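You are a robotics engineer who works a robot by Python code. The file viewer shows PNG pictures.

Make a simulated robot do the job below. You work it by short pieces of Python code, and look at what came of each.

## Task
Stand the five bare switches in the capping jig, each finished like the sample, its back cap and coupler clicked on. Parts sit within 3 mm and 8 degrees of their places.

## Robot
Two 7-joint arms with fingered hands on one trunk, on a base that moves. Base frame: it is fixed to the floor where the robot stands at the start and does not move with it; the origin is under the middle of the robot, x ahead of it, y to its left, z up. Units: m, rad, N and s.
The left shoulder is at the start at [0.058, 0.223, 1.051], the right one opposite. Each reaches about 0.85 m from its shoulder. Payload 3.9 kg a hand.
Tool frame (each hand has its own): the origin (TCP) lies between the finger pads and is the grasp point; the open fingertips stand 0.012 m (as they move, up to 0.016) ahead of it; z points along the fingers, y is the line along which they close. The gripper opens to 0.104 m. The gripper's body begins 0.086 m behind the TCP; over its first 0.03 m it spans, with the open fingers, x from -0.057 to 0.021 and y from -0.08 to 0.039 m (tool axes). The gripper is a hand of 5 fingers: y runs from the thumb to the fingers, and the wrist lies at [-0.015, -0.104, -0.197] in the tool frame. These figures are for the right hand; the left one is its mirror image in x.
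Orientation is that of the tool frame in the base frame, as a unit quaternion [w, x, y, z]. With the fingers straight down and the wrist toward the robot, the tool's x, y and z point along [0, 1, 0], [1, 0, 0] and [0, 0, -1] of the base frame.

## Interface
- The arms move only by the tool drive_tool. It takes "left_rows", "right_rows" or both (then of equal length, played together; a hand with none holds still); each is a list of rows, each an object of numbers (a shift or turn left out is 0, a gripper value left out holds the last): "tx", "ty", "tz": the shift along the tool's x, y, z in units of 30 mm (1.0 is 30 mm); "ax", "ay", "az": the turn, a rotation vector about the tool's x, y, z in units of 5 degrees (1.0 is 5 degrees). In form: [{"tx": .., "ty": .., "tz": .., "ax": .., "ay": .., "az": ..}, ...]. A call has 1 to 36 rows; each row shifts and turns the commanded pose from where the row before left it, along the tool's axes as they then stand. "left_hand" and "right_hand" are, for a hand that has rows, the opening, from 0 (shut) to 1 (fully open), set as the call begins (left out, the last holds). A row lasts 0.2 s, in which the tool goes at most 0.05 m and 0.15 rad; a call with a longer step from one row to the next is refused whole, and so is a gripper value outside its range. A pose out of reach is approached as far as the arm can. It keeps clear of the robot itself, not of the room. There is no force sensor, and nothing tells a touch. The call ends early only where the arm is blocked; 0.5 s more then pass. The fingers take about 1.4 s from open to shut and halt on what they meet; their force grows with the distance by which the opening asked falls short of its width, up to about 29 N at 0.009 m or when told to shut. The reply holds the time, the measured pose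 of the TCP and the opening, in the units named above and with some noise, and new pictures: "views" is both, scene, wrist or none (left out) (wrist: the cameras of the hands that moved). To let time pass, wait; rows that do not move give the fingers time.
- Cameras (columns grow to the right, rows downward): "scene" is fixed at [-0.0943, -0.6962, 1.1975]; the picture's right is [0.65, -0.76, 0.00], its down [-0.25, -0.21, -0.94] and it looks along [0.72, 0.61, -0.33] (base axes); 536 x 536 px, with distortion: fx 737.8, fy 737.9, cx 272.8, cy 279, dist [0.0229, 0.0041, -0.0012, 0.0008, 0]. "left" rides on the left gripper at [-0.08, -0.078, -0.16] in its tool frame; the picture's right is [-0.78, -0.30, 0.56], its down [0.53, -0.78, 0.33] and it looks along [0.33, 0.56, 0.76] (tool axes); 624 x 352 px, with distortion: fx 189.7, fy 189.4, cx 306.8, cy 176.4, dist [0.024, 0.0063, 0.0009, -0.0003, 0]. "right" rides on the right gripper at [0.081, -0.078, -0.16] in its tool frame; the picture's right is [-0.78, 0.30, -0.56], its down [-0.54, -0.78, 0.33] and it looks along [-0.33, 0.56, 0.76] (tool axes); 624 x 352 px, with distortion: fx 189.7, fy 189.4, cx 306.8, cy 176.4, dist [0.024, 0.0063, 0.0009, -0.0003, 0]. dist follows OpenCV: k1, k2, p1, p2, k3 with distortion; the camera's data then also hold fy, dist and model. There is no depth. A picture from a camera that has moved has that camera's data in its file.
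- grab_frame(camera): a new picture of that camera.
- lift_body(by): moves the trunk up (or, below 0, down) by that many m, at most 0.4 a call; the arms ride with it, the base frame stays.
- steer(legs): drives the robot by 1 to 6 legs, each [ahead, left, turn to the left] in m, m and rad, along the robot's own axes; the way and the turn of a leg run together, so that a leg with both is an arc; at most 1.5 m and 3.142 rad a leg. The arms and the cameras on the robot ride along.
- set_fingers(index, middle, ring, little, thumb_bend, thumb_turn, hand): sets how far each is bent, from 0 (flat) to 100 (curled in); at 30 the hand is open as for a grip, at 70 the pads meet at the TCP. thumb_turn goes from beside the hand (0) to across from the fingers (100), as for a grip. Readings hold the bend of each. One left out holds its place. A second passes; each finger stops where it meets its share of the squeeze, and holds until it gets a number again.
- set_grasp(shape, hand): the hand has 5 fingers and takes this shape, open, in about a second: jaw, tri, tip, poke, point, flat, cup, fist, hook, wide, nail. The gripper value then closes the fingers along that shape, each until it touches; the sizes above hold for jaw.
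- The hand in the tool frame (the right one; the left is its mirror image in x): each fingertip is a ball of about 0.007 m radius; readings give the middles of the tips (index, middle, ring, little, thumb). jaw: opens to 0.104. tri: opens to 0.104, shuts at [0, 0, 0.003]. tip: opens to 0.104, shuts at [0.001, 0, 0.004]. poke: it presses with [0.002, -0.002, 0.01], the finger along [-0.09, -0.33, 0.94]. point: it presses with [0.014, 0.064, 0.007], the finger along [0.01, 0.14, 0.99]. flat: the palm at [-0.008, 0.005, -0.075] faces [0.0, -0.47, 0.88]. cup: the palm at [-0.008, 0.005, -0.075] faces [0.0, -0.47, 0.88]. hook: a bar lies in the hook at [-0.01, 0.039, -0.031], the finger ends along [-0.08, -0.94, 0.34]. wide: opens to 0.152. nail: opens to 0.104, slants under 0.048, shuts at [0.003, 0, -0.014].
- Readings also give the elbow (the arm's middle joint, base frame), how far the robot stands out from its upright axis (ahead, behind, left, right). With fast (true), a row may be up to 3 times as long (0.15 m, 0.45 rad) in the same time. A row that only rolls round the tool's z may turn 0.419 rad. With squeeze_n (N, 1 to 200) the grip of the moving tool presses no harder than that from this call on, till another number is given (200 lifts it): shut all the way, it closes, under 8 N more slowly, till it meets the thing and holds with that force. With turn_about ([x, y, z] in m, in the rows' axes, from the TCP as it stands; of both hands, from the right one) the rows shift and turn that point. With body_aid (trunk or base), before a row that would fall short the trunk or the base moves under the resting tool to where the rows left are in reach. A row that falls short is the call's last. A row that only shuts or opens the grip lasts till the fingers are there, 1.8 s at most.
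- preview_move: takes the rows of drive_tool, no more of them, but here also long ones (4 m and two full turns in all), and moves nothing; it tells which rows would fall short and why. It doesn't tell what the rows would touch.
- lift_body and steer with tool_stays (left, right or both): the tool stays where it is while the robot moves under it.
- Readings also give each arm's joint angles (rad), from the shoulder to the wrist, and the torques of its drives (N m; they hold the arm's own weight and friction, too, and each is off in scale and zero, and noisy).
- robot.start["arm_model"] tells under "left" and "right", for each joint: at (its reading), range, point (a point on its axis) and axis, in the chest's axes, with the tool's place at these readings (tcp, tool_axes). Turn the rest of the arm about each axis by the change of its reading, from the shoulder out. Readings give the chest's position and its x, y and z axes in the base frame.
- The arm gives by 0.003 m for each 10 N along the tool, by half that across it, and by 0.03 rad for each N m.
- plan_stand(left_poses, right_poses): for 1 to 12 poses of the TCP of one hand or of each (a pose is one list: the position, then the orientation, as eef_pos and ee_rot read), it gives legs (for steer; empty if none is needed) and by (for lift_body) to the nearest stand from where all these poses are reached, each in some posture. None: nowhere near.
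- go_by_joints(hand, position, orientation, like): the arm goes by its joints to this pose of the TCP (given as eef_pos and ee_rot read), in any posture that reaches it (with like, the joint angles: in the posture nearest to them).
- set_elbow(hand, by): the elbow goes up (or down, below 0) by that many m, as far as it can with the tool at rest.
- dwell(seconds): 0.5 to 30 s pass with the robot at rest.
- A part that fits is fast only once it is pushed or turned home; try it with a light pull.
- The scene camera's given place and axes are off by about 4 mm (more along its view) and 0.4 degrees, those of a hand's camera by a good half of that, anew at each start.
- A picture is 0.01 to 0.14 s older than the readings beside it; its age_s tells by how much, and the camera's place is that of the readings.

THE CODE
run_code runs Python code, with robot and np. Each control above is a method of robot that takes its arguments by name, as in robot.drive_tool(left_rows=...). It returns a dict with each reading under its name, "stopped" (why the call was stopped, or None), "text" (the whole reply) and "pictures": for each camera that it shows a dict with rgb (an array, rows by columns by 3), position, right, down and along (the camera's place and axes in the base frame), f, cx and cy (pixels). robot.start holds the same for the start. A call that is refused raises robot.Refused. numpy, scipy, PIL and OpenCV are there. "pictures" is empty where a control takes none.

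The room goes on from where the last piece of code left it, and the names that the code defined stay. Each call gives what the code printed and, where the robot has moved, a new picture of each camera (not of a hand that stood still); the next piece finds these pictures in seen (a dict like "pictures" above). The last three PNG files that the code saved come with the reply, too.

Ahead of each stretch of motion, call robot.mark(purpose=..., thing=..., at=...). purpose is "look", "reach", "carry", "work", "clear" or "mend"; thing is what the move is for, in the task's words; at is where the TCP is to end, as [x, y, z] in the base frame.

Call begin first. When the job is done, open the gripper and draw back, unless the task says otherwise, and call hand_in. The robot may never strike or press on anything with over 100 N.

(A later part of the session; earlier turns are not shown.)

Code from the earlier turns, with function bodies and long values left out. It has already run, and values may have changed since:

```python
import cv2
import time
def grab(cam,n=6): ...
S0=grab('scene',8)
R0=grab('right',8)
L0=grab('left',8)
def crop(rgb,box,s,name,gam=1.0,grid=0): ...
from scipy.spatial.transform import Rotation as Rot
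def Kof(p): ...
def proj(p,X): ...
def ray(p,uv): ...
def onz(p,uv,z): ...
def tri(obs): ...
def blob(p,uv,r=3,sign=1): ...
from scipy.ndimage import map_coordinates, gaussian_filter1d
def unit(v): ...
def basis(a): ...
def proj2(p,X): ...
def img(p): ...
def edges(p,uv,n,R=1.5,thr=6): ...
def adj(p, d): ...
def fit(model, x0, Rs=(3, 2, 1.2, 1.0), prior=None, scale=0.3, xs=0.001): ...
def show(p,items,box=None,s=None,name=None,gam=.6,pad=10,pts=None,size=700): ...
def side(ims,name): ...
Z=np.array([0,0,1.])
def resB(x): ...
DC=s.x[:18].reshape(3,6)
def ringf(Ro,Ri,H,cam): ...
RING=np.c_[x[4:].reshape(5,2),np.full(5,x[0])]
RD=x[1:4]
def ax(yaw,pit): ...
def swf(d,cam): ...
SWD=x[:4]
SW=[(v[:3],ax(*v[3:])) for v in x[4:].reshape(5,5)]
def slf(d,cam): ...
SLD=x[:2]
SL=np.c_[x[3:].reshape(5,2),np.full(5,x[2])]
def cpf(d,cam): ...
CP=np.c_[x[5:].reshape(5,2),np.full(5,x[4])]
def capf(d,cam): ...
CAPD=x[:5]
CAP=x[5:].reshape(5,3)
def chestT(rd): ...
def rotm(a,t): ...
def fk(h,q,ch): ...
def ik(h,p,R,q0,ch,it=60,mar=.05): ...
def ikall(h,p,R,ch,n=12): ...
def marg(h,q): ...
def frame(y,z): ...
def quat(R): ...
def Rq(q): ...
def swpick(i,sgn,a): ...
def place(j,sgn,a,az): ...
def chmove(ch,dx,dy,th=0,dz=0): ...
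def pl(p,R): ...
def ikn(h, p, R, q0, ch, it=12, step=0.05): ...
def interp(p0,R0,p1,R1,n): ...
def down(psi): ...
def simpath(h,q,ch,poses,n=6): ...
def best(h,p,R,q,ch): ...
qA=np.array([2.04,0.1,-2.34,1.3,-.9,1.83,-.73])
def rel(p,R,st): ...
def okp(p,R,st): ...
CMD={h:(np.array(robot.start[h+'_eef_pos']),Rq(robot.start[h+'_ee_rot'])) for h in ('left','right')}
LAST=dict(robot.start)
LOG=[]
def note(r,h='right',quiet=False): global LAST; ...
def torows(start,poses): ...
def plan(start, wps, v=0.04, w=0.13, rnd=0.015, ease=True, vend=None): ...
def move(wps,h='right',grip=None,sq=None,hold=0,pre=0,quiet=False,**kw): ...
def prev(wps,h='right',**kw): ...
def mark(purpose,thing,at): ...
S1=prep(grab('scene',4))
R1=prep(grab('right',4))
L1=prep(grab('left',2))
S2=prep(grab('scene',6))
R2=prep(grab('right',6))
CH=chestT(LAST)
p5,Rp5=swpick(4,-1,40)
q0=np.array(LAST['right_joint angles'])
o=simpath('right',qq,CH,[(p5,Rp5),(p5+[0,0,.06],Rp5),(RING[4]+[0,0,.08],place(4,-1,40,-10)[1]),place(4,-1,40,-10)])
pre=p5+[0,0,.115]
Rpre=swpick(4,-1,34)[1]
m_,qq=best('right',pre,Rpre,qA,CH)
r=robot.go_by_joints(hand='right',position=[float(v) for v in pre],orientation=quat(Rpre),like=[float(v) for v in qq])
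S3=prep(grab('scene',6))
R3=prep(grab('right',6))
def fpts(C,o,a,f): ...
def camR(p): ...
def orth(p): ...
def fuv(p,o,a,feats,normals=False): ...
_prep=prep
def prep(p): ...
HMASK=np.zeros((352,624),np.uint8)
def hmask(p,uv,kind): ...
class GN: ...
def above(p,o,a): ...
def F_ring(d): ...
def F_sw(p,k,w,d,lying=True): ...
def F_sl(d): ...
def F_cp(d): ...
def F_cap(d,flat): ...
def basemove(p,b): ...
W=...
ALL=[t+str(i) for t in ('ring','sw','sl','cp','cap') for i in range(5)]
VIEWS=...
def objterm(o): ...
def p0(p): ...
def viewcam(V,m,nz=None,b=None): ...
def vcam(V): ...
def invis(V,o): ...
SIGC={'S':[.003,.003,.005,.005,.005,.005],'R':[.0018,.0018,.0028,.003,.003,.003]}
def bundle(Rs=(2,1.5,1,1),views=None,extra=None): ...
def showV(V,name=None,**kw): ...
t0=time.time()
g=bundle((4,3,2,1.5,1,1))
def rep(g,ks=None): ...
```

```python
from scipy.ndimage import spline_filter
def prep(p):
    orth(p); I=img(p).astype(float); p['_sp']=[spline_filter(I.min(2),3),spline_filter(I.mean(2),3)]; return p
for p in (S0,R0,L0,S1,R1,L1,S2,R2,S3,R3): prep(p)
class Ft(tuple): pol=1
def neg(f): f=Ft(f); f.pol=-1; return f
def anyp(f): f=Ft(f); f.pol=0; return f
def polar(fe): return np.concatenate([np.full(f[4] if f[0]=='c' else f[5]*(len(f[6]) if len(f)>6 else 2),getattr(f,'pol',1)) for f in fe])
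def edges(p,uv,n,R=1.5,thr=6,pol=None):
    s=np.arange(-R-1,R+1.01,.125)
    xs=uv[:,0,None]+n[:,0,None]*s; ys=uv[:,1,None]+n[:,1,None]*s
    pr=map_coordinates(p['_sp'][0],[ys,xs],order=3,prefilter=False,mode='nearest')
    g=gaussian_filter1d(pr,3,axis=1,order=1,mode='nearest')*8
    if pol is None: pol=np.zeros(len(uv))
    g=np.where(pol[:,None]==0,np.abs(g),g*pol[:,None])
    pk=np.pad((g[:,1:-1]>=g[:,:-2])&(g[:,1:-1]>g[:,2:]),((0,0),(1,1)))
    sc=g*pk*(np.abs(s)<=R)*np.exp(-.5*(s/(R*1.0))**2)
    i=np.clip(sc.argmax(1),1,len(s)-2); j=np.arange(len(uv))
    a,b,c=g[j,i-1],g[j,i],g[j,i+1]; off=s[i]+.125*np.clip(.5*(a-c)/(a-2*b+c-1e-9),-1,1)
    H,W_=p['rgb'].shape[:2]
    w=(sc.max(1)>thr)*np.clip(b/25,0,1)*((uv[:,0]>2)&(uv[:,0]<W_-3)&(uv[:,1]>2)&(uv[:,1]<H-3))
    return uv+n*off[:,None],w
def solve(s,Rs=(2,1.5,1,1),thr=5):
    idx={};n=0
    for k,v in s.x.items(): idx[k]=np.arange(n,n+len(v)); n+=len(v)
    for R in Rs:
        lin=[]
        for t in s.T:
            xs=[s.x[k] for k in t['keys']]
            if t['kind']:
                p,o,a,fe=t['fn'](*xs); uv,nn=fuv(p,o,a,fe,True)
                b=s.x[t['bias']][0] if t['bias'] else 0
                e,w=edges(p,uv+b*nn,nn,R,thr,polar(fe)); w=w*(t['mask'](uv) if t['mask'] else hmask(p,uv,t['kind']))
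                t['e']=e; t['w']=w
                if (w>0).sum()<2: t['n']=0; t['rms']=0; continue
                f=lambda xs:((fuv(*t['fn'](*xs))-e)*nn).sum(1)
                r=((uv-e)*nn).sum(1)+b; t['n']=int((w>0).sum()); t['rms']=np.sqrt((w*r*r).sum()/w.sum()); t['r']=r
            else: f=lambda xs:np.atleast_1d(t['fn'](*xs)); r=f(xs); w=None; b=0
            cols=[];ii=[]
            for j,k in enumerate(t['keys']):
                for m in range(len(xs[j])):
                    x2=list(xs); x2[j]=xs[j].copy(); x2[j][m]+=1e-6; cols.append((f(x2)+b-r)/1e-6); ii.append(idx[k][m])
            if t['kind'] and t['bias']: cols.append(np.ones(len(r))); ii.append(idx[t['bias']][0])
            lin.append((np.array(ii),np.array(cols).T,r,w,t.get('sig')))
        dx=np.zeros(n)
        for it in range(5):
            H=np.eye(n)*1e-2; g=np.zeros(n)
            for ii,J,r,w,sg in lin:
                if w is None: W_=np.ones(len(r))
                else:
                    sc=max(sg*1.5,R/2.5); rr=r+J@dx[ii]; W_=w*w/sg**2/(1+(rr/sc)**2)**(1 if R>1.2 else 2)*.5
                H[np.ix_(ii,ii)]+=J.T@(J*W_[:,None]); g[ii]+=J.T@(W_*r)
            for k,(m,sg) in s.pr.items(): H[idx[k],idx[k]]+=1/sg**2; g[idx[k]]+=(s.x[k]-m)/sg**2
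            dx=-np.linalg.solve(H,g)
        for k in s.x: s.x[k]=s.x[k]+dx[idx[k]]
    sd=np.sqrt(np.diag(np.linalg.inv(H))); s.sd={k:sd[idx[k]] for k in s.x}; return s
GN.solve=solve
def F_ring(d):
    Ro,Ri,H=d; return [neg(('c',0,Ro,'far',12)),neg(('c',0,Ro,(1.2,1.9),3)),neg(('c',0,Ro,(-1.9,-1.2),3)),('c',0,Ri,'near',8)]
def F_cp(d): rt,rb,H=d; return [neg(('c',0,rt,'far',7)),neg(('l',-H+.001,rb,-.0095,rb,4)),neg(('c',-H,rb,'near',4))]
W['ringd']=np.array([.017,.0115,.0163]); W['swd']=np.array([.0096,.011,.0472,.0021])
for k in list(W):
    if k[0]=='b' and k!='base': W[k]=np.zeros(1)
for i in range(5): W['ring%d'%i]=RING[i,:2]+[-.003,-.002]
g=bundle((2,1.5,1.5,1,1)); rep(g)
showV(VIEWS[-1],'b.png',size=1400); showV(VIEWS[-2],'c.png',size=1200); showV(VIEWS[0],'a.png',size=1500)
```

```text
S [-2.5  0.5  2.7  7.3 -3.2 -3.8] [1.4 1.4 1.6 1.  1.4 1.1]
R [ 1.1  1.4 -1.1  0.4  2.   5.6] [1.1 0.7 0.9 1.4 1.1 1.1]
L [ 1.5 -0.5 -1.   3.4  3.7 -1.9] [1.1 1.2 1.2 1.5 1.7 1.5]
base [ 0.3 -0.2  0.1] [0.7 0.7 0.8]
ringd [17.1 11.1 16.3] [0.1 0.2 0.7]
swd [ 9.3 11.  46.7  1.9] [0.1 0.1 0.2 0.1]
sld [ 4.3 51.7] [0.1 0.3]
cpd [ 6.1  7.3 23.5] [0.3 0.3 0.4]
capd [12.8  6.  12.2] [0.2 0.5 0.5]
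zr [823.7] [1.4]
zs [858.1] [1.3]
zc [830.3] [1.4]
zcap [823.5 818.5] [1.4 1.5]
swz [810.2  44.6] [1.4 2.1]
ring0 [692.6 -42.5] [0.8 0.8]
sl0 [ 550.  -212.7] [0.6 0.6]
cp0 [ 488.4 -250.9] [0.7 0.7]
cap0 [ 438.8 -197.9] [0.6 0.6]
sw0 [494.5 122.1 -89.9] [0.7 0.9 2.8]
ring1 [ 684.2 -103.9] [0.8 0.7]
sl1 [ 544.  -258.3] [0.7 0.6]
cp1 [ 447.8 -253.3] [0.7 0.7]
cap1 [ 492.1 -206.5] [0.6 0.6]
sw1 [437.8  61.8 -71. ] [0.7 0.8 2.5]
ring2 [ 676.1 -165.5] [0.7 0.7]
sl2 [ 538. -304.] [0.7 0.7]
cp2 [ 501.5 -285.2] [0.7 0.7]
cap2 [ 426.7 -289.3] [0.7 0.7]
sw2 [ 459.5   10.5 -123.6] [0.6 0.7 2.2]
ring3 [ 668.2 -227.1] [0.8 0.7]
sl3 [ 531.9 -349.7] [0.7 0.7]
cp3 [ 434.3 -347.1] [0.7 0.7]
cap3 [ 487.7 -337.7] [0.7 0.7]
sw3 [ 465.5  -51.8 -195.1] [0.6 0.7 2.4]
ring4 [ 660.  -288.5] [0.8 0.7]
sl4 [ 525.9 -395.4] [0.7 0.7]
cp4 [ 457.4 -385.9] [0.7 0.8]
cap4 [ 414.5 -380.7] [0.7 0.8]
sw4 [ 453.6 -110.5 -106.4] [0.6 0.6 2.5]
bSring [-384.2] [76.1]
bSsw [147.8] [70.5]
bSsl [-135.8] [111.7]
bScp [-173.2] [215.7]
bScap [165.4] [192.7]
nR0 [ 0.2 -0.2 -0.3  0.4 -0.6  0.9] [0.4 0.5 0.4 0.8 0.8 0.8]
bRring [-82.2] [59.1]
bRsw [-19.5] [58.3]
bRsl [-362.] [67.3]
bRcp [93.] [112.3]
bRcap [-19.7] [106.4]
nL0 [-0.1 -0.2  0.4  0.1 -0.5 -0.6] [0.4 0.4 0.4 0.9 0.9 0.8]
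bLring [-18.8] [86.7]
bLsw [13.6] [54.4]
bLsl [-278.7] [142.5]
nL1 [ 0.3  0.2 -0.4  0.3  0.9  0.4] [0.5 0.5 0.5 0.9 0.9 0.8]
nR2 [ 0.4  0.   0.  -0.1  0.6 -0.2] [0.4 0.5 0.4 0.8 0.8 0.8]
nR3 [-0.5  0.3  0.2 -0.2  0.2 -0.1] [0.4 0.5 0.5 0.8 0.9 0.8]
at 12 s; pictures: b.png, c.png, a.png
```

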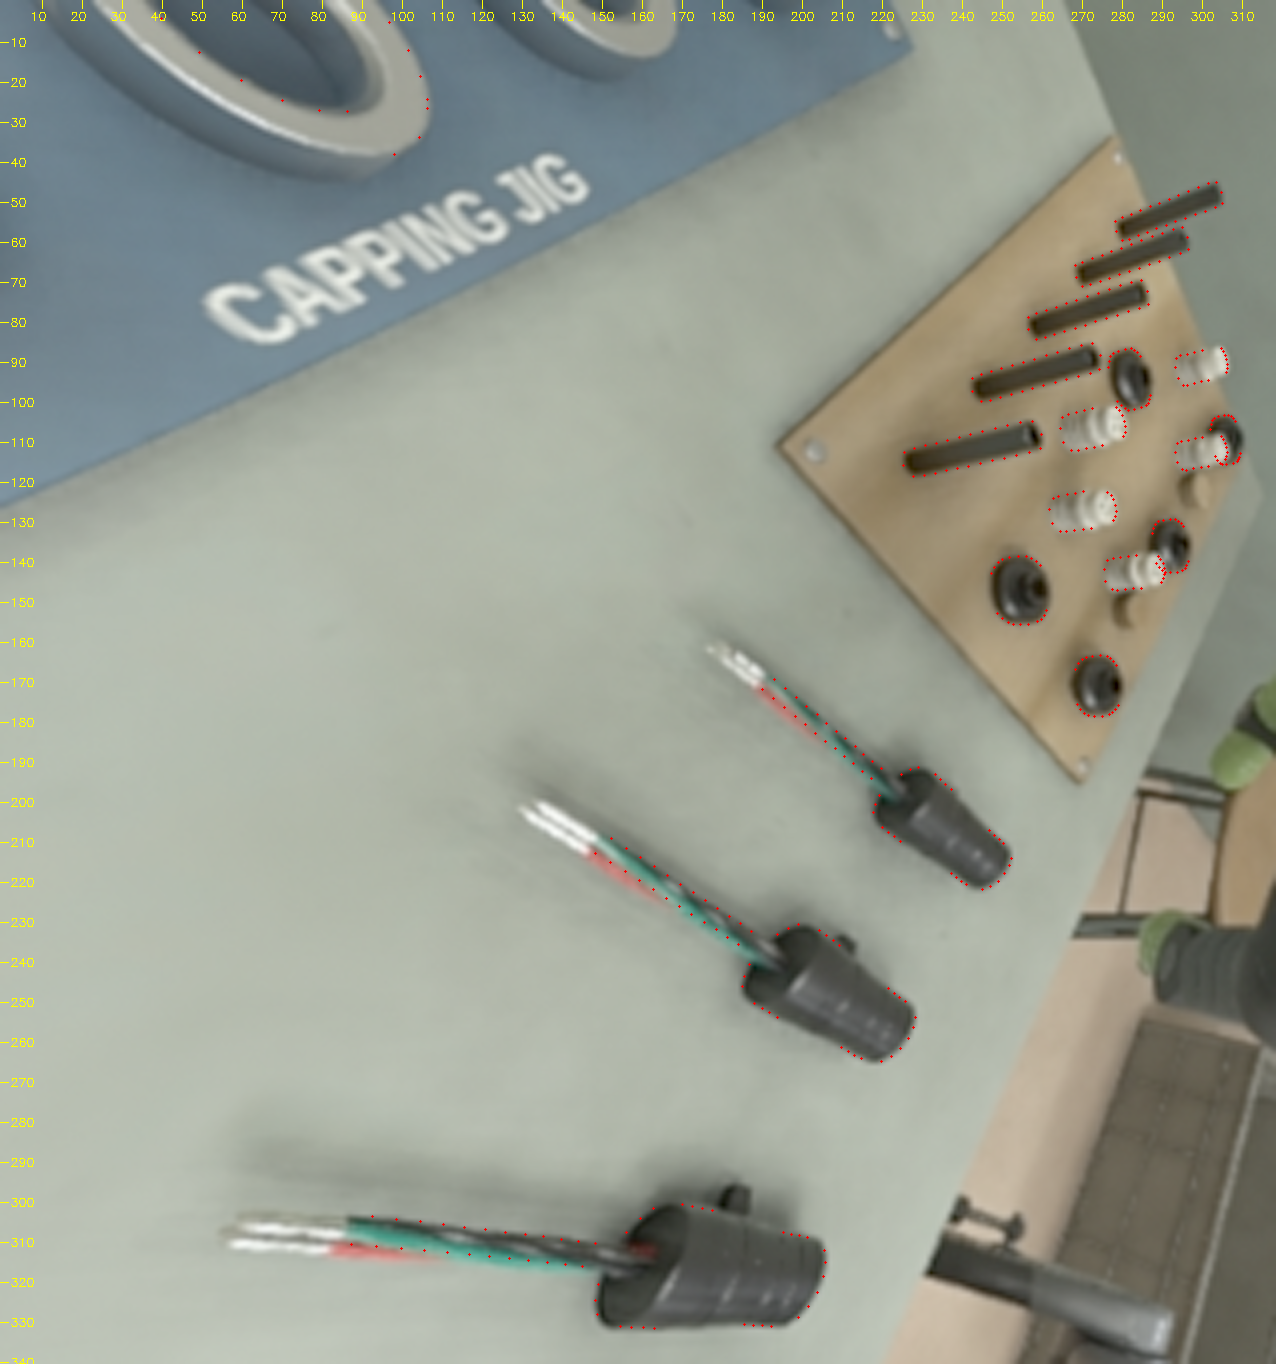

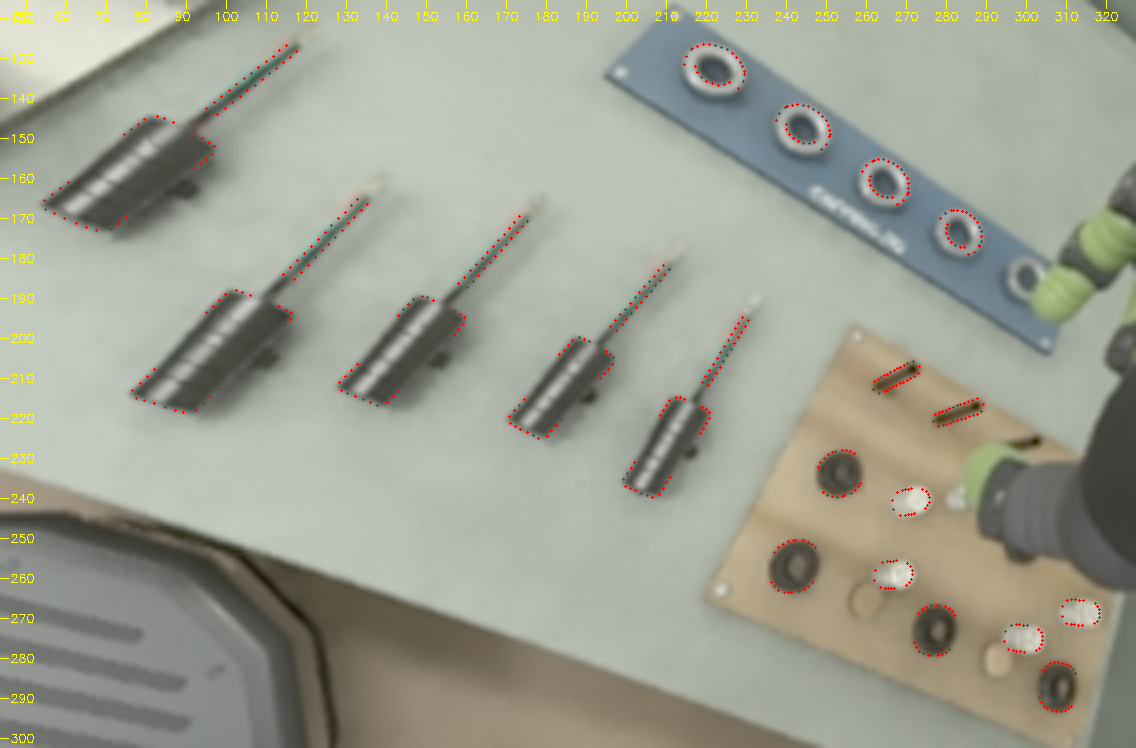

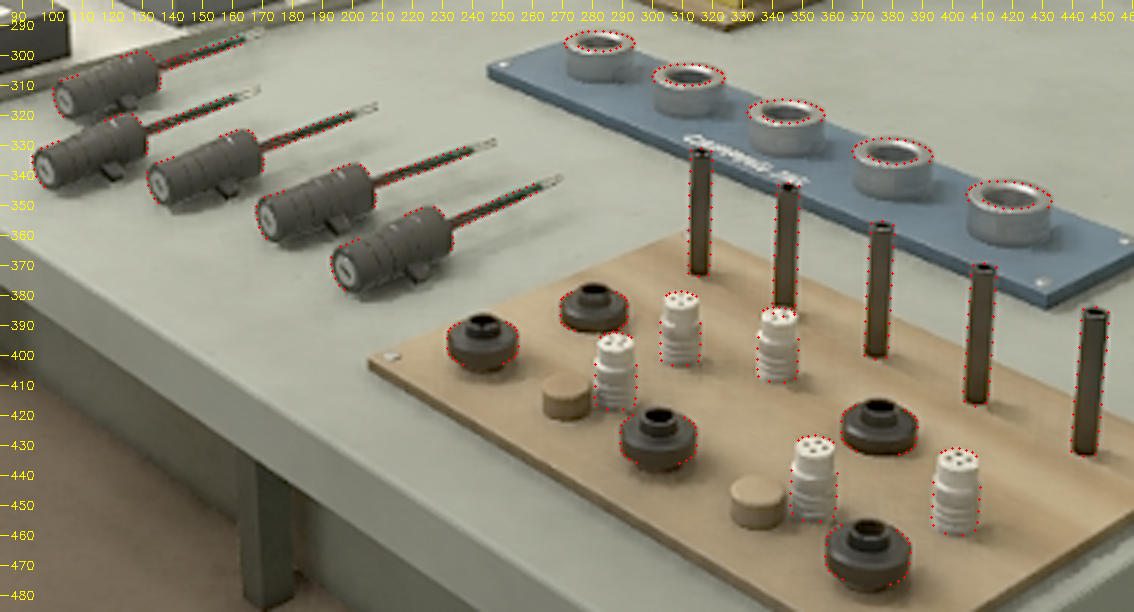

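```python
def scam(p): return adj(p,W['S'])
def rcam(p): return adj(p,W['R'])
r1=[l for l in LOG if l[0]=='right'][1]
pt,Rt=r1[3],r1[4]
def ontool(uv,x):
    c=scam(S1); d=Rt.T@ray(c,uv); o=Rt.T@(c['position']-pt); return o+d*(x-o[0])/d[0]
for nm,uv,x in [('thumb tip',(289,156),0),('thumb IP',(281,131),0),('thumb MP',(275,84),0),('idx tip',(327,149),0),('idx DIP',(333,130),0.001),('mid DIP',(321,112),-.009),('mid PIP',(349,111),-.011),('ring PIP',(362,106),-.028),('ring DIP',(334,104),-.026),('lit PIP',(372,94),-.046),('lit DIP',(348,92),-.04)]:
    print(nm,(ontool(uv,x)*1000).round(1))
for k,S_,i in [('S1',S1,1),('S2',S2,2),('S3',S3,3)]:
    l=[l for l in LOG if l[0]=='right'][i]; tips=l[3]+np.array(l[5]['right_fingertips'])@l[4].T
    globals()['im'+k]=show(scam(S_),[(tips[j],unit(scam(S_)['position']-tips[j]+1e-4),[('c',0,.007,'all',24)]) for j in (0,4)],s=8,pad=14)
side([imS1,imS2,imS3],'a.png')
tp=np.array(LAST['right_fingertips'])
def toolcam(p,pos,R):
    q=dict(p); q['position']=R.T@(p['position']-pos)
    for k in ('right','down','along'): q[k]=R.T@p[k]
    return q
for P_,i in [(R1,1),(R2,2),(R3,3)]:
    l=[l for l in LOG if l[0]=='right'][i]; c=toolcam(P_,l[3],l[4]); print(c['position'],c['right'],c['along'])
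c=rcam(toolcam(R3,l[3],l[4]))
show(c,[(tp[j],unit(c['position']-tp[j]+1e-4),[('c',0,.007,'all',24)]) for j in (0,4)],s=10,pad=14,name='b.png')
```

```text
thumb tip [  0.  -26.8   2.5]
thumb IP [  0.  -36.7 -17.7]
thumb MP [  0.  -44.  -52.7]
idx tip [ 0.  23.1  2.8]
idx DIP [  1.   32.2 -11.7]
mid DIP [ -9.    1.5 -29.5]
mid PIP [-11.   37.1 -27.6]
ring PIP [-28.   30.3 -33.2]
ring DIP [-26.   -5.  -37.2]
lit PIP [-46.   16.3 -44.3]
lit DIP [-40.   -7.1 -46.9]
[ 0.0798 -0.0779 -0.1582] [-0.7764  0.296  -0.5564] [-0.3341  0.5552  0.7617]
[ 0.0819 -0.0785 -0.159 ] [-0.7762  0.2947 -0.5574] [-0.3346  0.5567  0.7603]
[ 0.0794 -0.0781 -0.1583] [-0.7756  0.2983 -0.5563] [-0.3326  0.5558  0.7619]
at 12 s; pictures: a.png, b.png
```

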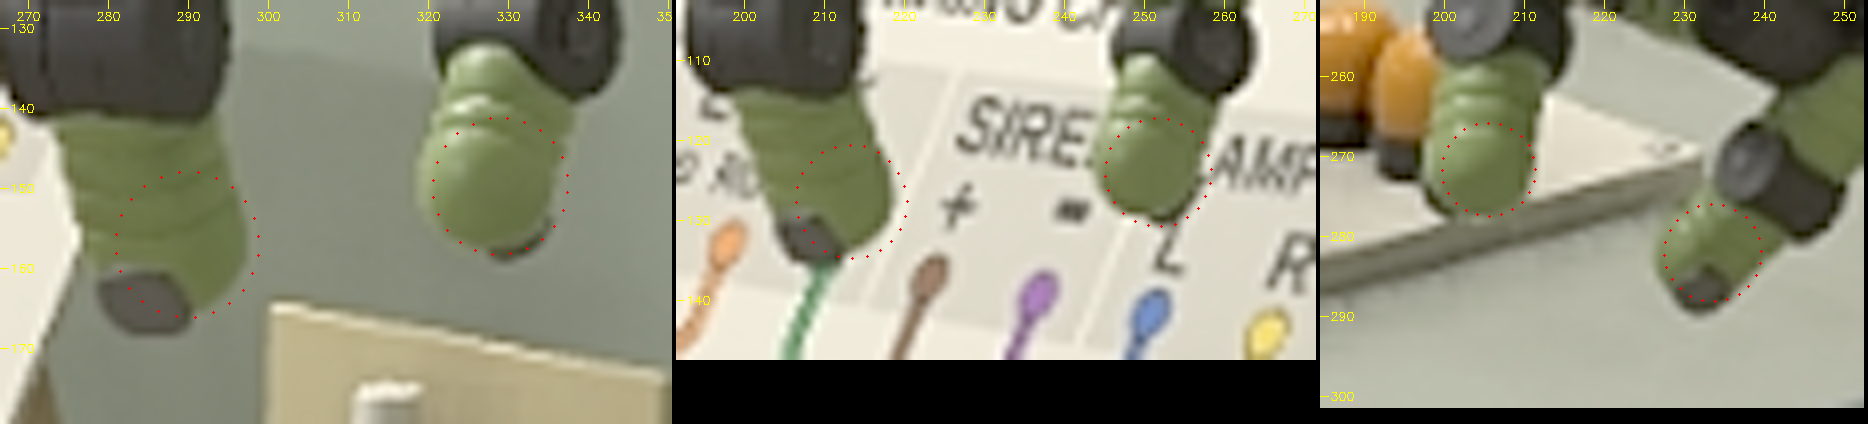

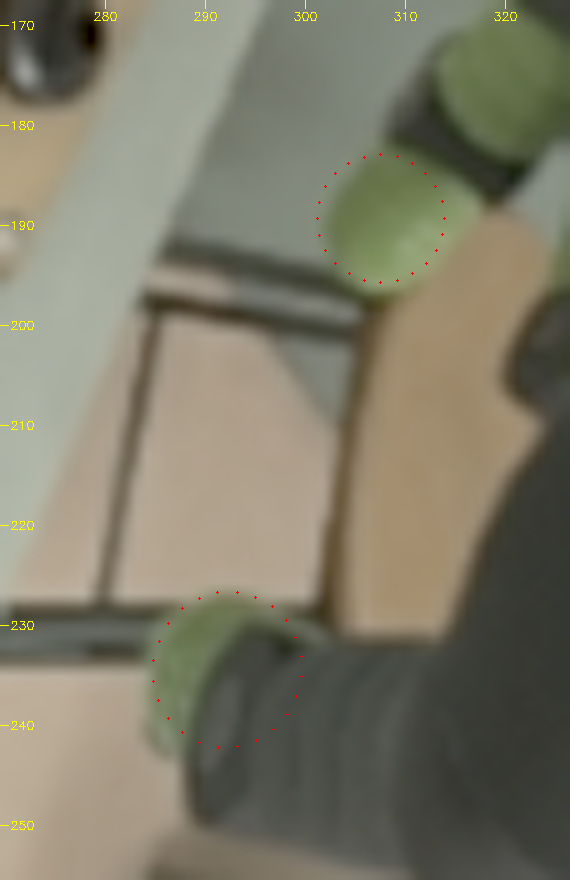

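```python
g0=cv2.cvtColor(R0['rgb'],cv2.COLOR_RGB2GRAY); g1=cv2.cvtColor(R1['rgb'],cv2.COLOR_RGB2GRAY)
mk=np.zeros_like(g0); mk[5:240,10:280]=1
c0=cv2.goodFeaturesToTrack(g0,60,.05,12,mask=mk)
c1,st,er=cv2.calcOpticalFlowPyrLK(g0,g1,c0,None,winSize=(15,15),maxLevel=0,criteria=(3,50,1e-3))
c0=c0[:,0];c1=c1[:,0]
X=np.array([onz(R0,u,.81) for u in c0]); pred=proj(R1,X)-c0; meas=c1-c0
print('pred',pred.mean(0),pred.std(0),'meas',meas.mean(0),meas.std(0),'diff',(meas-pred).mean(0),(meas-pred).std(0))
for i in range(5):
    r=robot.preview_move(right_rows=[{}]); 
print(r.keys()); print(r['text'])
```

```text
pred [0.4017 0.3993] [0.1767 0.166 ] meas [0.593  0.5528] [1.4805 0.7675] diff [0.1914 0.1534] [1.4348 0.7353]
dict_keys(['stopped', 'text', 'every row is in reach', 'right fingertips at the last pose, as now bent (base frame)', 'pictures'])
every row is in reach
right fingertips at the last pose, as now bent (base frame): [[0.487, -0.137, 0.919], [0.51, -0.11, 0.967], [0.501, -0.106, 0.982], [0.494, -0.104, 0.994], [0.494, -0.086, 0.92]]
at 12 s; pictures: scene
```

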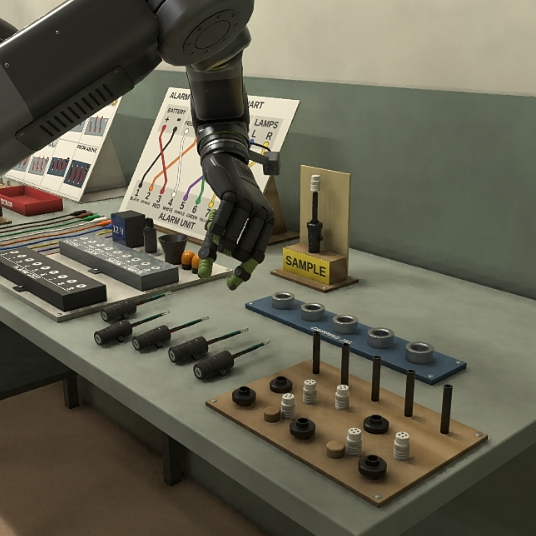

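```python
d=meas-pred; print(np.median(d,0),np.median(np.abs(d-np.median(d,0)),0),np.median(pred,0),np.median(meas,0))
# camera in the tool frame, from all samples
CAMS=[]
def addmount(p,r):
    c=toolcam(p,np.array(r['right_eef_pos']),Rq(r['right_ee_rot'])); CAMS.append((c['position'],camR(c)))
RL=[l for l in LOG if l[0]=='right']
addmount(R0,robot.start); addmount(R1,RL[1][5]); addmount(R2,RL[2][5]); addmount(R3,RL[3][5])
def mount():
    t=np.mean([c[0] for c in CAMS],0); t=np.clip(t,np.array([.081,-.078,-.16])-.0005,np.array([.081,-.078,-.16])+.0005)
    return t,Rot.from_matrix(np.array([c[1] for c in CAMS])).mean().as_matrix()
def handpose(p):
    t,M=mount(); R=camR(p).T@M; return p['position']-R@t,R
print(mount()); print(handpose(R3)[0]-CMD['right'][0],np.degrees(Rot.from_matrix(handpose(R3)[1]@CMD['right'][1].T).as_rotvec()))
def getsw(i): v=W['sw%d'%i]; return np.r_[v[:2],W['swz'][0]],ax(v[2],W['swz'][1])
HG=.039
def swpick(i,a):
    k,w=getsw(i); l=unit(np.cross(Z,w)); up=np.cross(w,l); a=np.radians(a)
    R=frame(-l,-np.cos(a)*up-np.sin(a)*w); return k+w*HG-R[:,2]*.0036,R
p5,Rp5=swpick(4,40); print(p5)
prev([(p5+[0,0,.028],Rp5),(p5,Rp5)])
```

```text
[0.3505 0.0456] [0.2759 0.1893] [0.397 0.369] [0.6924 0.4319]
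(array([ 0.0805, -0.0781, -0.1595]), array([[-0.7758,  0.2963, -0.557 ],
       [-0.5352, -0.7766,  0.3323],
       [-0.3341,  0.5559,  0.7611]]))
[ 0.0005  0.0001 -0.0007] [-0.149   0.0664 -0.176 ]
[ 0.4945 -0.1148  0.8148]
5 rows: every row is in reach
right fingertips at the last pose, as now bent (base frame): [[0.489, -0.14, 0.812], [0.516, -0.113, 0.858], [0.509, -0.109, 0.874], [0.503, -0.108, 0.886], [0.495, -0.089, 0.812]]
at 12 s; pictures: scene
```

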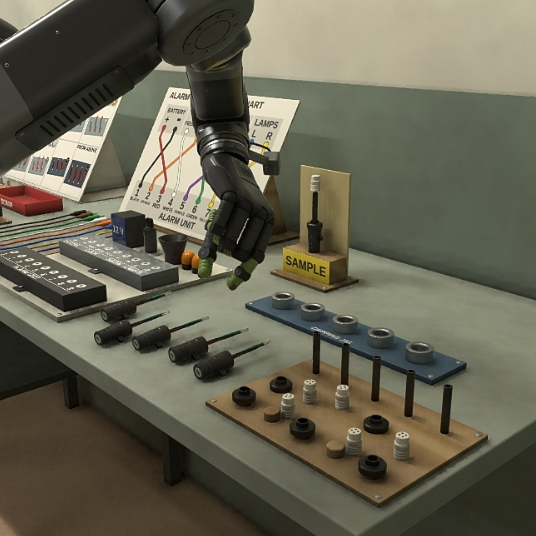

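```python
def snap(n=4,scene=True):
    Rr=prep(grab('right',n)); addmount(Rr,LAST); Ss=prep(grab('scene',n)) if scene else None
    hp,hR=handpose(Rr); print('cam-based err mm',((hp-CMD['right'][0])*1000).round(1),'deg',np.degrees(Rot.from_matrix(hR@CMD['right'][1].T).as_rotvec()).round(2))
    return Rr,Ss
mark('reach','first bare switch',p5)
move([(p5+[0,0,.026],Rp5)],grip=.031/.104,hold=1)
R4,S4=snap()
VIEWS.append(dict(n='R4',p=R4,k='R',pre=0,obj=ALL))
g=bundle((2,1.5,1,1)); rep(g,['S','R','swd','swz','sw4','zr','ring4','zs']+[k for k in g.x if k[0]=='n'])
showV(VIEWS[-1],'a.png',size=1400)
print(LAST['right_fingertips'],LAST['right_elbow'])
```

```text
t 13.9 stop None p [ 0.4943 -0.1152  0.8403] err mm [-0.2 -0.4 -0.5] deg [ 0.2   0.29 -0.14] w 0.0317 q [ 2.22  0.46 -2.44  1.67 -1.14  1.83 -0.94]
cam-based err mm [-1.1 -0.1 -0.9] deg [ 0.12  0.19 -0.16]
S [-2.6  0.6  3.2  7.3 -3.  -3.7] [1.3 1.4 1.5 1.  1.4 1. ]
R [ 1.2  1.4 -0.9 -0.1  2.1  5.8] [1.1 0.7 0.8 1.3 1.  1. ]
swd [ 9.3 11.  46.6  1.9] [0.1 0.1 0.2 0.1]
swz [810.3  44.8] [1.3 1.9]
sw4 [ 453.6 -110.6 -107.1] [0.6 0.6 2.4]
zr [823.8] [1.3]
ring4 [ 659.8 -288.7] [0.8 0.7]
zs [858.1] [1.2]
nR0 [ 0.2 -0.3 -0.3  0.4 -0.6  0.9] [0.4 0.5 0.4 0.8 0.8 0.8]
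nL0 [-0.1 -0.2  0.4  0.  -0.5 -0.5] [0.4 0.4 0.4 0.9 0.9 0.8]
nL1 [ 0.3  0.1 -0.4  0.4  1.   0.3] [0.5 0.4 0.4 0.8 0.9 0.8]
nR2 [ 0.4 -0.   0.  -0.1  0.7 -0.2] [0.4 0.4 0.4 0.8 0.8 0.7]
nR3 [-0.4  0.2  0.1 -0.1  0.2  0. ] [0.3 0.4 0.3 0.7 0.8 0.7]
nR4 [-0.1  0.2  0.1 -0.2 -0.  -0. ] [0.4 0.4 0.4 0.8 0.8 0.8]
[[0.0002, 0.0232, 0.0043], [-0.0086, -0.0042, -0.0468], [-0.0249, -0.0069, -0.0545], [-0.0366, -0.0071, -0.0614], [-0.0003, -0.0236, 0.0026]] [0.4122, -0.1842, 1.1789]
at 14 s; pictures: scene, right, a.png
```

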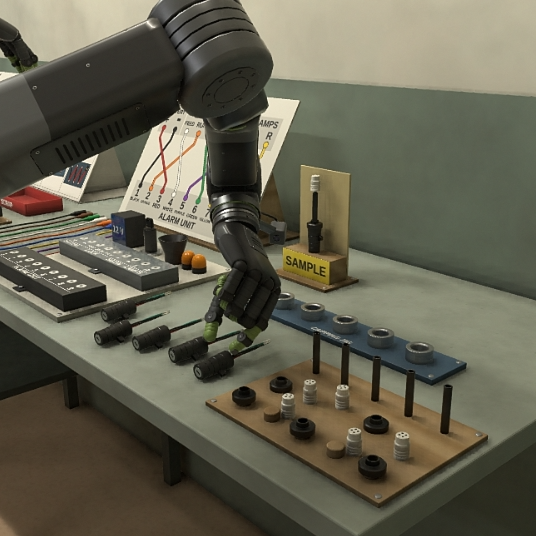

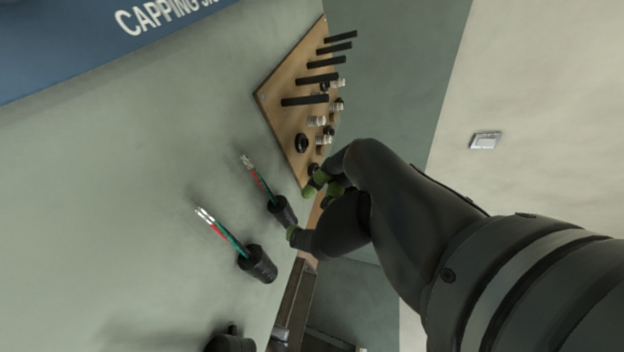

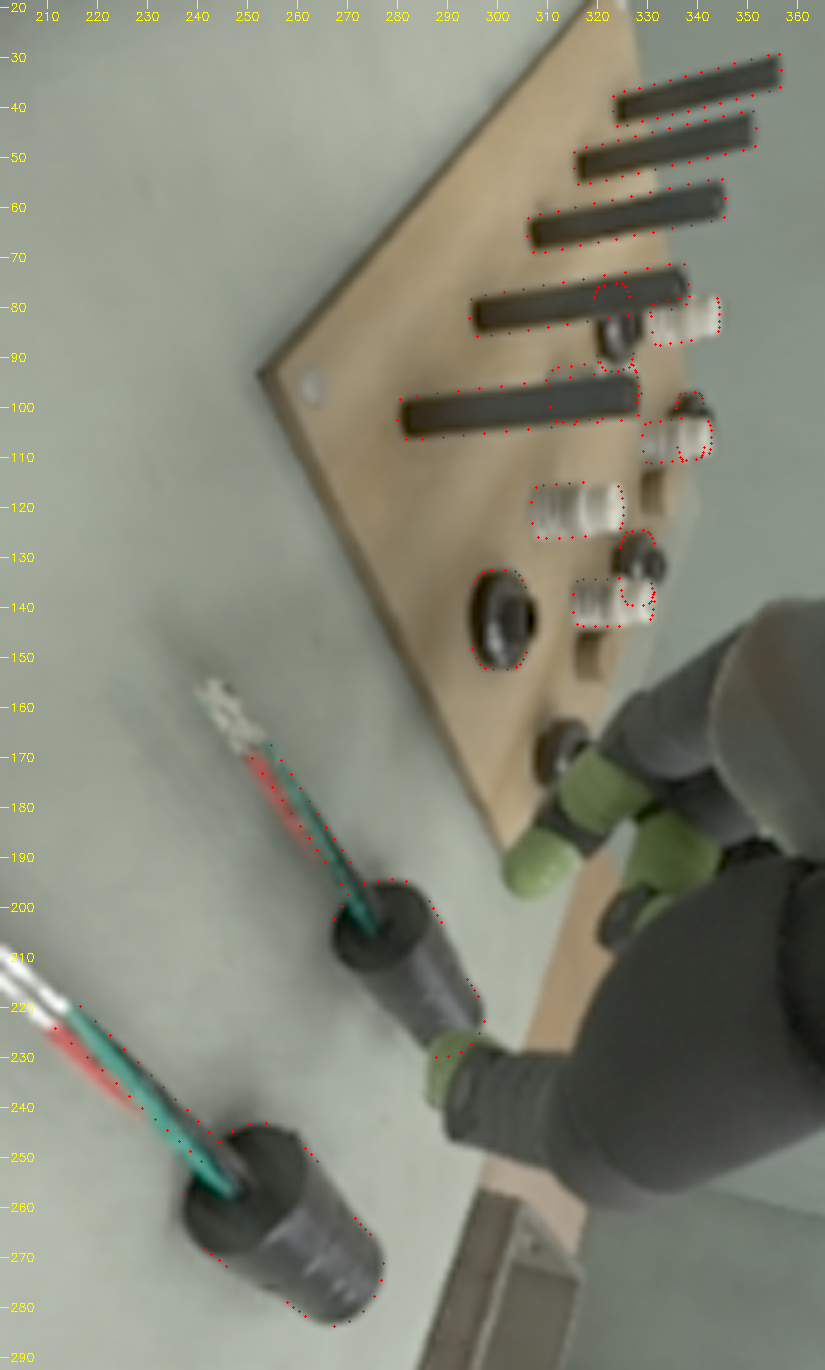

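```python
p5,Rp5=swpick(4,40)
move([(p5+[0,0,.0005],Rp5)],v=.02)
r=move([],grip=0,sq=18,hold=1)
print(r['right_fingertips'],r['right_bend'])
R5,S5=snap(3)
k,w=getsw(4)
side([show(rcam(R5),[(k,w,F_sw(R5,k,w,W['swd']))],pad=25,size=800),show(scam(S5),[(k,w,F_sw(S5,k,w,W['swd']))],pad=25,size=900)],'a.png')
```

```text
t 14.8 stop None p [ 0.494  -0.1144  0.8158] err mm [-0.5  0.6  0.4] deg [ 0.2   0.19 -0.1 ] w 0.0317 q [ 2.16  0.45 -2.45  1.66 -1.16  1.79 -0.92]
t 16.0 stop None p [ 0.4941 -0.1144  0.8162] err mm [-0.4  0.6  0.8] deg [ 0.05  0.2  -0.18] w 0.019 q [ 2.16  0.45 -2.44  1.66 -1.16  1.79 -0.92]
[[0.0009, 0.0152, 0.0039], [-0.008, -0.0041, -0.0503], [-0.0254, -0.0073, -0.0585], [-0.0358, -0.008, -0.0638], [-0.0001, -0.0147, 0.0037]] [63.0, 95.0, 97.0, 98.0, 64.0, 100.0]
cam-based err mm [-2.1  1.4  0.1] deg [ 0.08  0.14 -0.16]
at 16 s; pictures: scene, right, a.png
```

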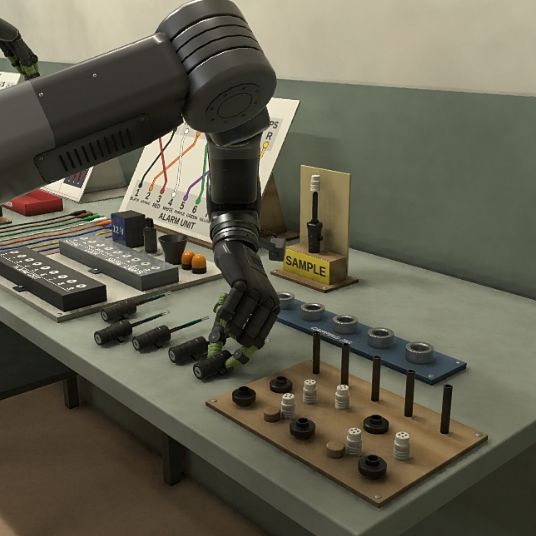

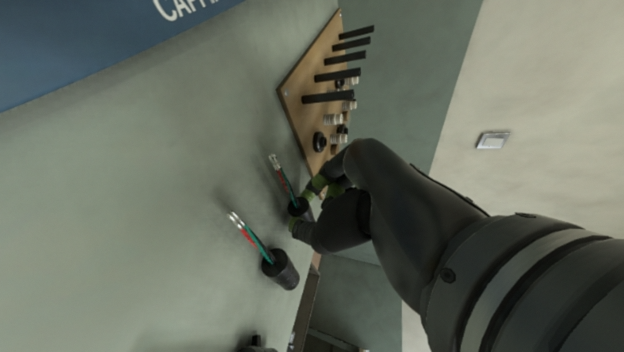

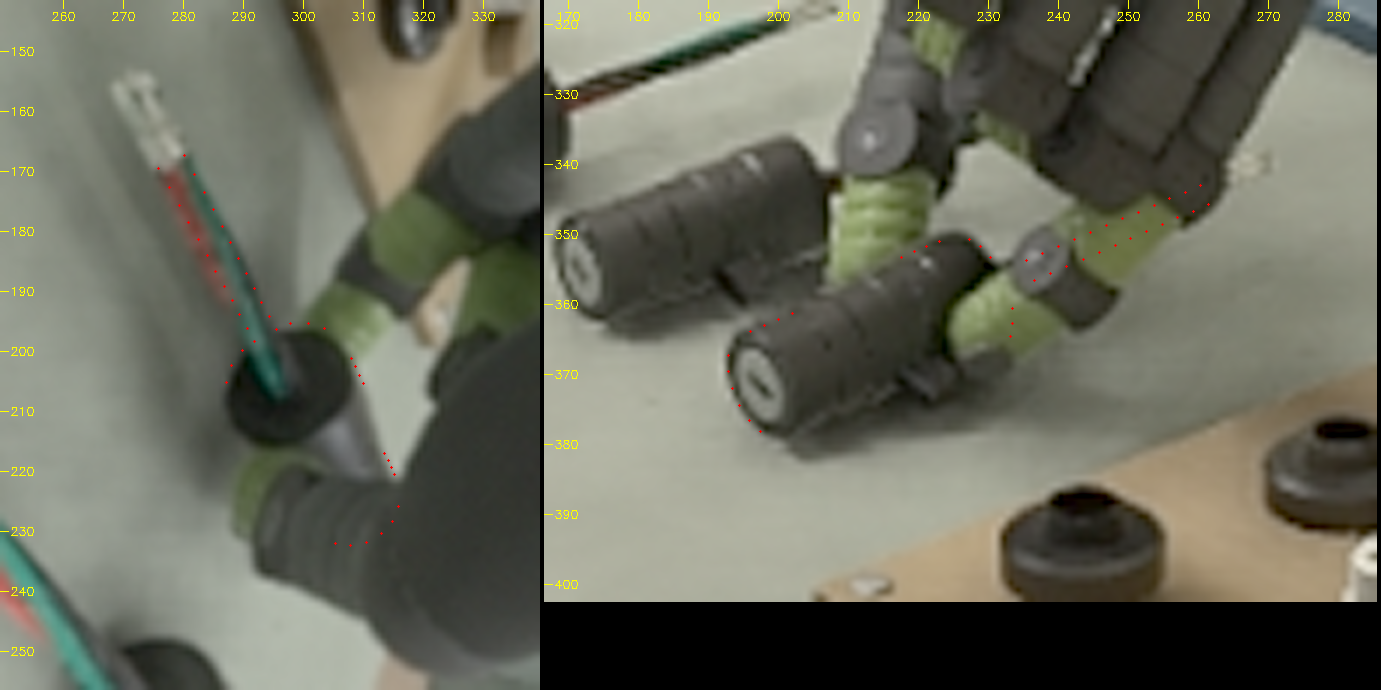

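```python
def ring(j): return np.r_[W['ring%d'%j],W['zr'][0]]
k,w=getsw(4); HELD=dict(o=Rp5.T@(k-CMD['right'][0]),a=Rp5.T@w); print(HELD)
def align(a_t,az_y,target=Z):
    # tool rotation that points the tool vector a_t along target, the pinch line at azimuth az_y
    a_t=unit(a_t); y=np.array([0,1.,0]); y=unit(y-a_t*(y@a_t)); A=np.c_[a_t,y,np.cross(a_t,y)]
    t=unit(target); yy=np.array([np.cos(np.radians(az_y)),np.sin(np.radians(az_y)),0]); yy=unit(yy-t*(yy@t)); B=np.c_[t,yy,np.cross(t,yy)]
    return B@A.T
def at(point,R,o_t): return np.asarray(point)-R@o_t
Rh=align(HELD['a'],-100); ph=at(ring(4)+[0,0,.012],Rh,HELD['o'])
p0_=CMD['right'][0]
wps=[(p0_+[0,0,.05],Rp5),(np.array([.60,-.19,.935]),interp(p0_,Rp5,ph,Rh,10)[6][1]),(ph+[0,0,.05],Rh),(ph,Rh)]
prev(wps+[(ph-[0,0,.03],Rh)],rnd=.03)
```

```text
{'o': array([-0.0296,  0.    ,  0.0291]), 'a': array([ 0.766 ,  0.    , -0.6428])}
17 rows: every row is in reach
right fingertips at the last pose, as now bent (base frame): [[0.658, -0.305, 0.845], [0.614, -0.277, 0.873], [0.598, -0.271, 0.865], [0.587, -0.268, 0.861], [0.662, -0.274, 0.845]]
at 16 s; pictures: scene
```

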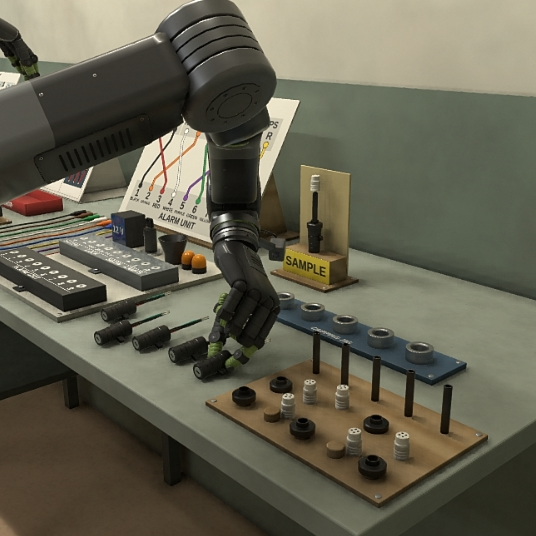

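```python
mark('carry','first bare switch to the capping jig',ph-[0,0,.029])
move(wps,rnd=.03)
R6,S6=snap()
print(LAST['right_elbow'])
o,a=CMD['right'][0]+Rh@HELD['o'],Rh@HELD['a']
side([show(rcam(R6),[(o,a,F_sw(R6,o,a,W['swd'],False)),(ring(4),Z,F_ring(W['ringd']))],pad=25,size=800),show(scam(S6),[(o,a,F_sw(S6,o,a,W['swd'],False)),(ring(4),Z,F_ring(W['ringd']))],pad=35,size=1000)],'a.png')
```

```text
t 19.7 stop None p [ 0.6556 -0.2891  0.8764] err mm [-1.  -1.  -0.7] deg [-0.02  0.01 -0.01] w 0.0171 q [ 2.07  1.11 -2.21  1.95 -2.6   1.43 -0.13]
cam-based err mm [-1.9 -0.4 -1.6] deg [-0.06 -0.03 -0.02]
[0.2798, -0.3163, 1.099]
at 20 s; pictures: scene, right, a.png
```

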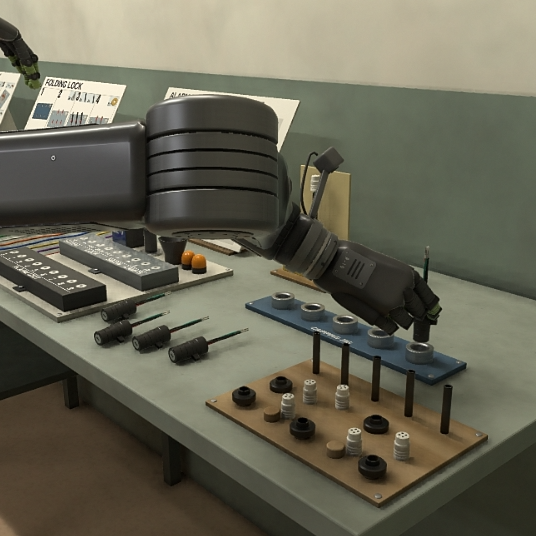

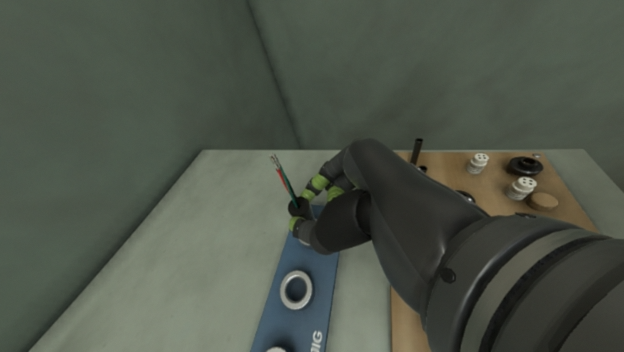

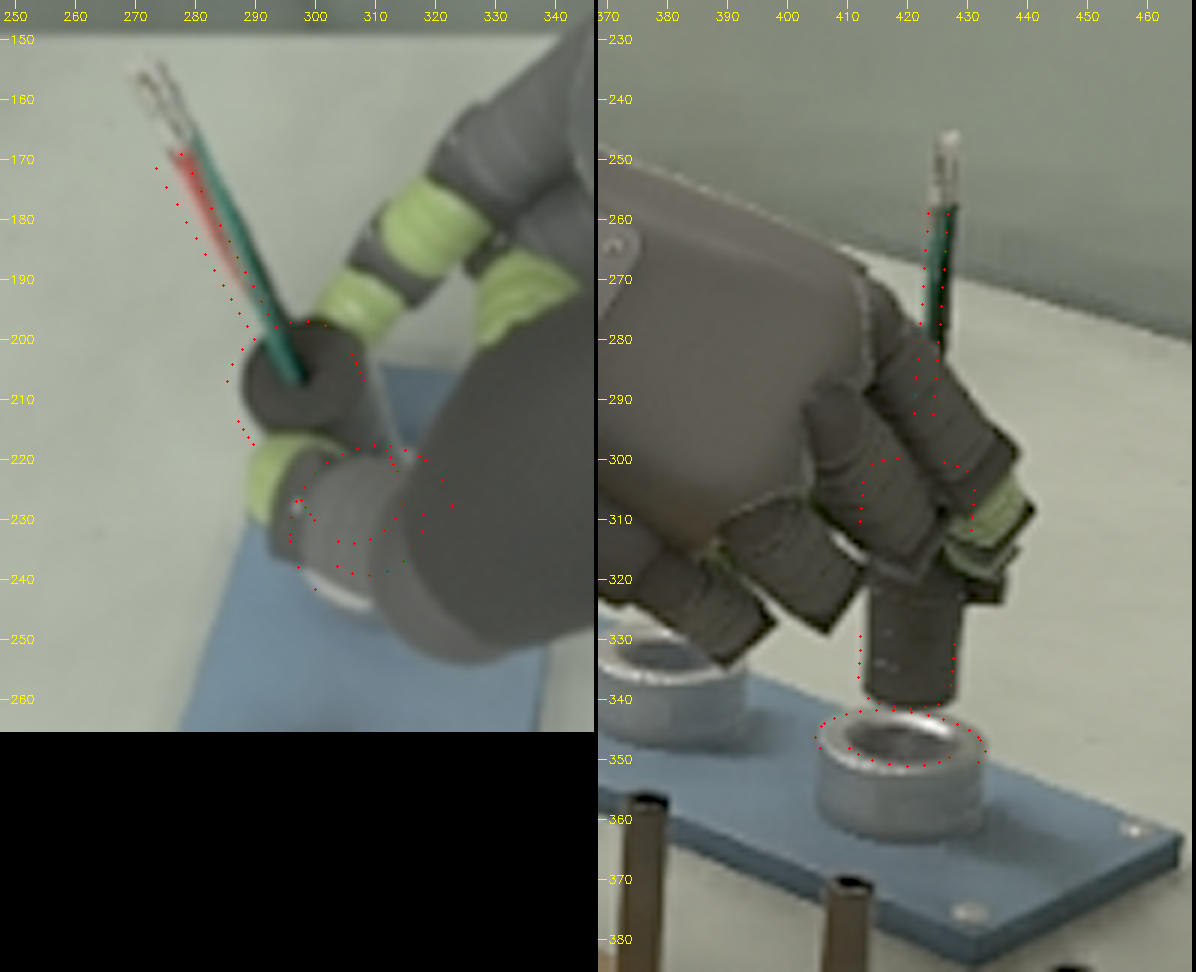

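```python
def outer(f): f=Ft(f); f.pol=2; return f
_edges=edges
def edges(p,uv,n,R=1.5,thr=6,pol=None):
    e,w=_edges(p,uv,n,R,thr,np.where(pol==2,1,pol) if pol is not None else None)
    if pol is not None and (pol==2).any():
        if '_rgb' not in p: p['_rgb']=[spline_filter(img(p)[...,c].astype(float),3) for c in range(3)]
        m=np.where(pol==2)[0]; s=np.arange(-R-2,R+2.01,.125)
        xs=uv[m,0,None]+n[m,0,None]*s; ys=uv[m,1,None]+n[m,1,None]*s
        pr=np.stack([map_coordinates(c,[ys,xs],order=3,prefilter=False,mode='nearest') for c in p['_rgb']],2)
        gr=gaussian_filter1d(pr,3,axis=1,order=1,mode='nearest')*8; g=gr.max(2)
        for jj,j in enumerate(m):
            G=g[jj]; pk=[i for i in range(1,len(s)-1) if G[i]>=G[i-1] and G[i]>G[i+1] and abs(s[i])<=R and G[i]>max(12,.3*G.max())]
            if not pk: w[j]=0; continue
            i=pk[-1]; a,b,c=G[i-1:i+2]; e[j]=uv[j]+n[j]*(s[i]+.125*.5*(a-c)/(a-2*b+c-1e-9)); w[j]=min(1,b/25)*(2<uv[j,0]<p['rgb'].shape[1]-3)*(2<uv[j,1]<p['rgb'].shape[0]-3)
    return e,w
def F_wire(h0=.06,h1=.103,n=14): return [outer(('l',h0,.00225,h1,.00225,n))]
def addstatic(g,pic,objs,key='n',mask=None):
    V=dict(n='x',p=pic,k='R',pre=0)
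    for o in objs:
        if not invis(V,o): continue
        ks,fn=objterm(o); vals=[np.array(W[k],float) for k in ks]; b='bR'+o[:-1]
        if b not in g.x: g.var(b,W[b],.1)
        g.edge([key],lambda n,fn=fn,vals=vals:fn(viewcam(V,W['R'],n),*vals),'R',b,mask=mask); g.T[-1]['name']=o
def axis2(a0,t): u,v=basis(a0); return unit(a0+u*t[0]+v*t[1])
ONE=lambda uv:np.ones(len(uv))
def fitobj(Rp,Sp,o0,a0,FR,FS,static,so=.003,sa=.05,Rs=(3,2,1.2,1),view=True,maskR=ONE,maskS=ONE,name='a.png',pad=22):
    g=GN(); g.var('n',np.zeros(6),[.0007]*3+[.0015]*3); g.var('o',o0,so); g.var('t',[0,0],sa); g.var('br',[0],.3); g.var('bs',[0],.3)
    a0=unit(a0)
    if Rp is not None:
        addstatic(g,Rp,static)
        if FR: g.edge(['n','o','t'],lambda n,o,t:(adj(Rp,W['R']+n),o,axis2(a0,t),FR),'R','br',mask=maskR); g.T[-1]['name']='objR'
    if FS: g.edge(['o','t'],lambda o,t:(scam(Sp),o,axis2(a0,t),FS),'S','bs',mask=maskS); g.T[-1]['name']='objS'
    g.solve(Rs); o=g.x['o']; a=axis2(a0,g.x['t'])
    print(' '.join('%s:%d/%.2f'%(t['name'],t['n'],t['rms']) for t in g.T)); print('n',(g.x['n']*1000).round(1),'o',o,'sd',(g.sd['o']*1000).round(2),'axis',a,'sd deg',np.degrees(g.sd['t']).round(2),'bias',g.x['br'],g.x['bs'])
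    if view:
        ims=[]
        if FR: ims.append(show(adj(Rp,W['R']+g.x['n']),[(o,a,FR)],pad=pad,size=700))
        if FS: ims.append(show(scam(Sp),[(o,a,FS)],pad=pad,size=700))
        side(ims,name)
    fitobj.g=g; return o,a
r0,r1,Lb=W['swd'][:3]
FRsw=F_wire(.062,.103)+[('c',Lb,r1,(-1.9,-.5),6),('c',Lb,r1,(.6,1.2),3)]
FSsw=[('l',.002,r0,.011,r0,6),('c',0,r0,'near',8)]+F_wire(.082,.103,10)
o,a=fitobj(R6,S6,o,a,FRsw,FSsw,['ring2','ring3','cp4','cp3','cap4','sl4'])
print('key - ring',(o-ring(4))*1000)
```

```text
ring3:25/0.42 cp4:18/0.26 cp3:15/0.26 cap4:17/0.27 sl4:16/0.14 objR:34/0.32 objS:40/0.21
n [-0.6 -0.3  0.7  0.5 -1.2 -0.3] o [ 0.6594 -0.2902  0.8359] sd [0.39 0.24 0.33] axis [-0.0101 -0.0056  0.9999] sd deg [0.27 0.18] bias [0.0321] [0.115]
key - ring [-0.4835 -1.5287 12.1097]
at 20 s; pictures: a.png
```

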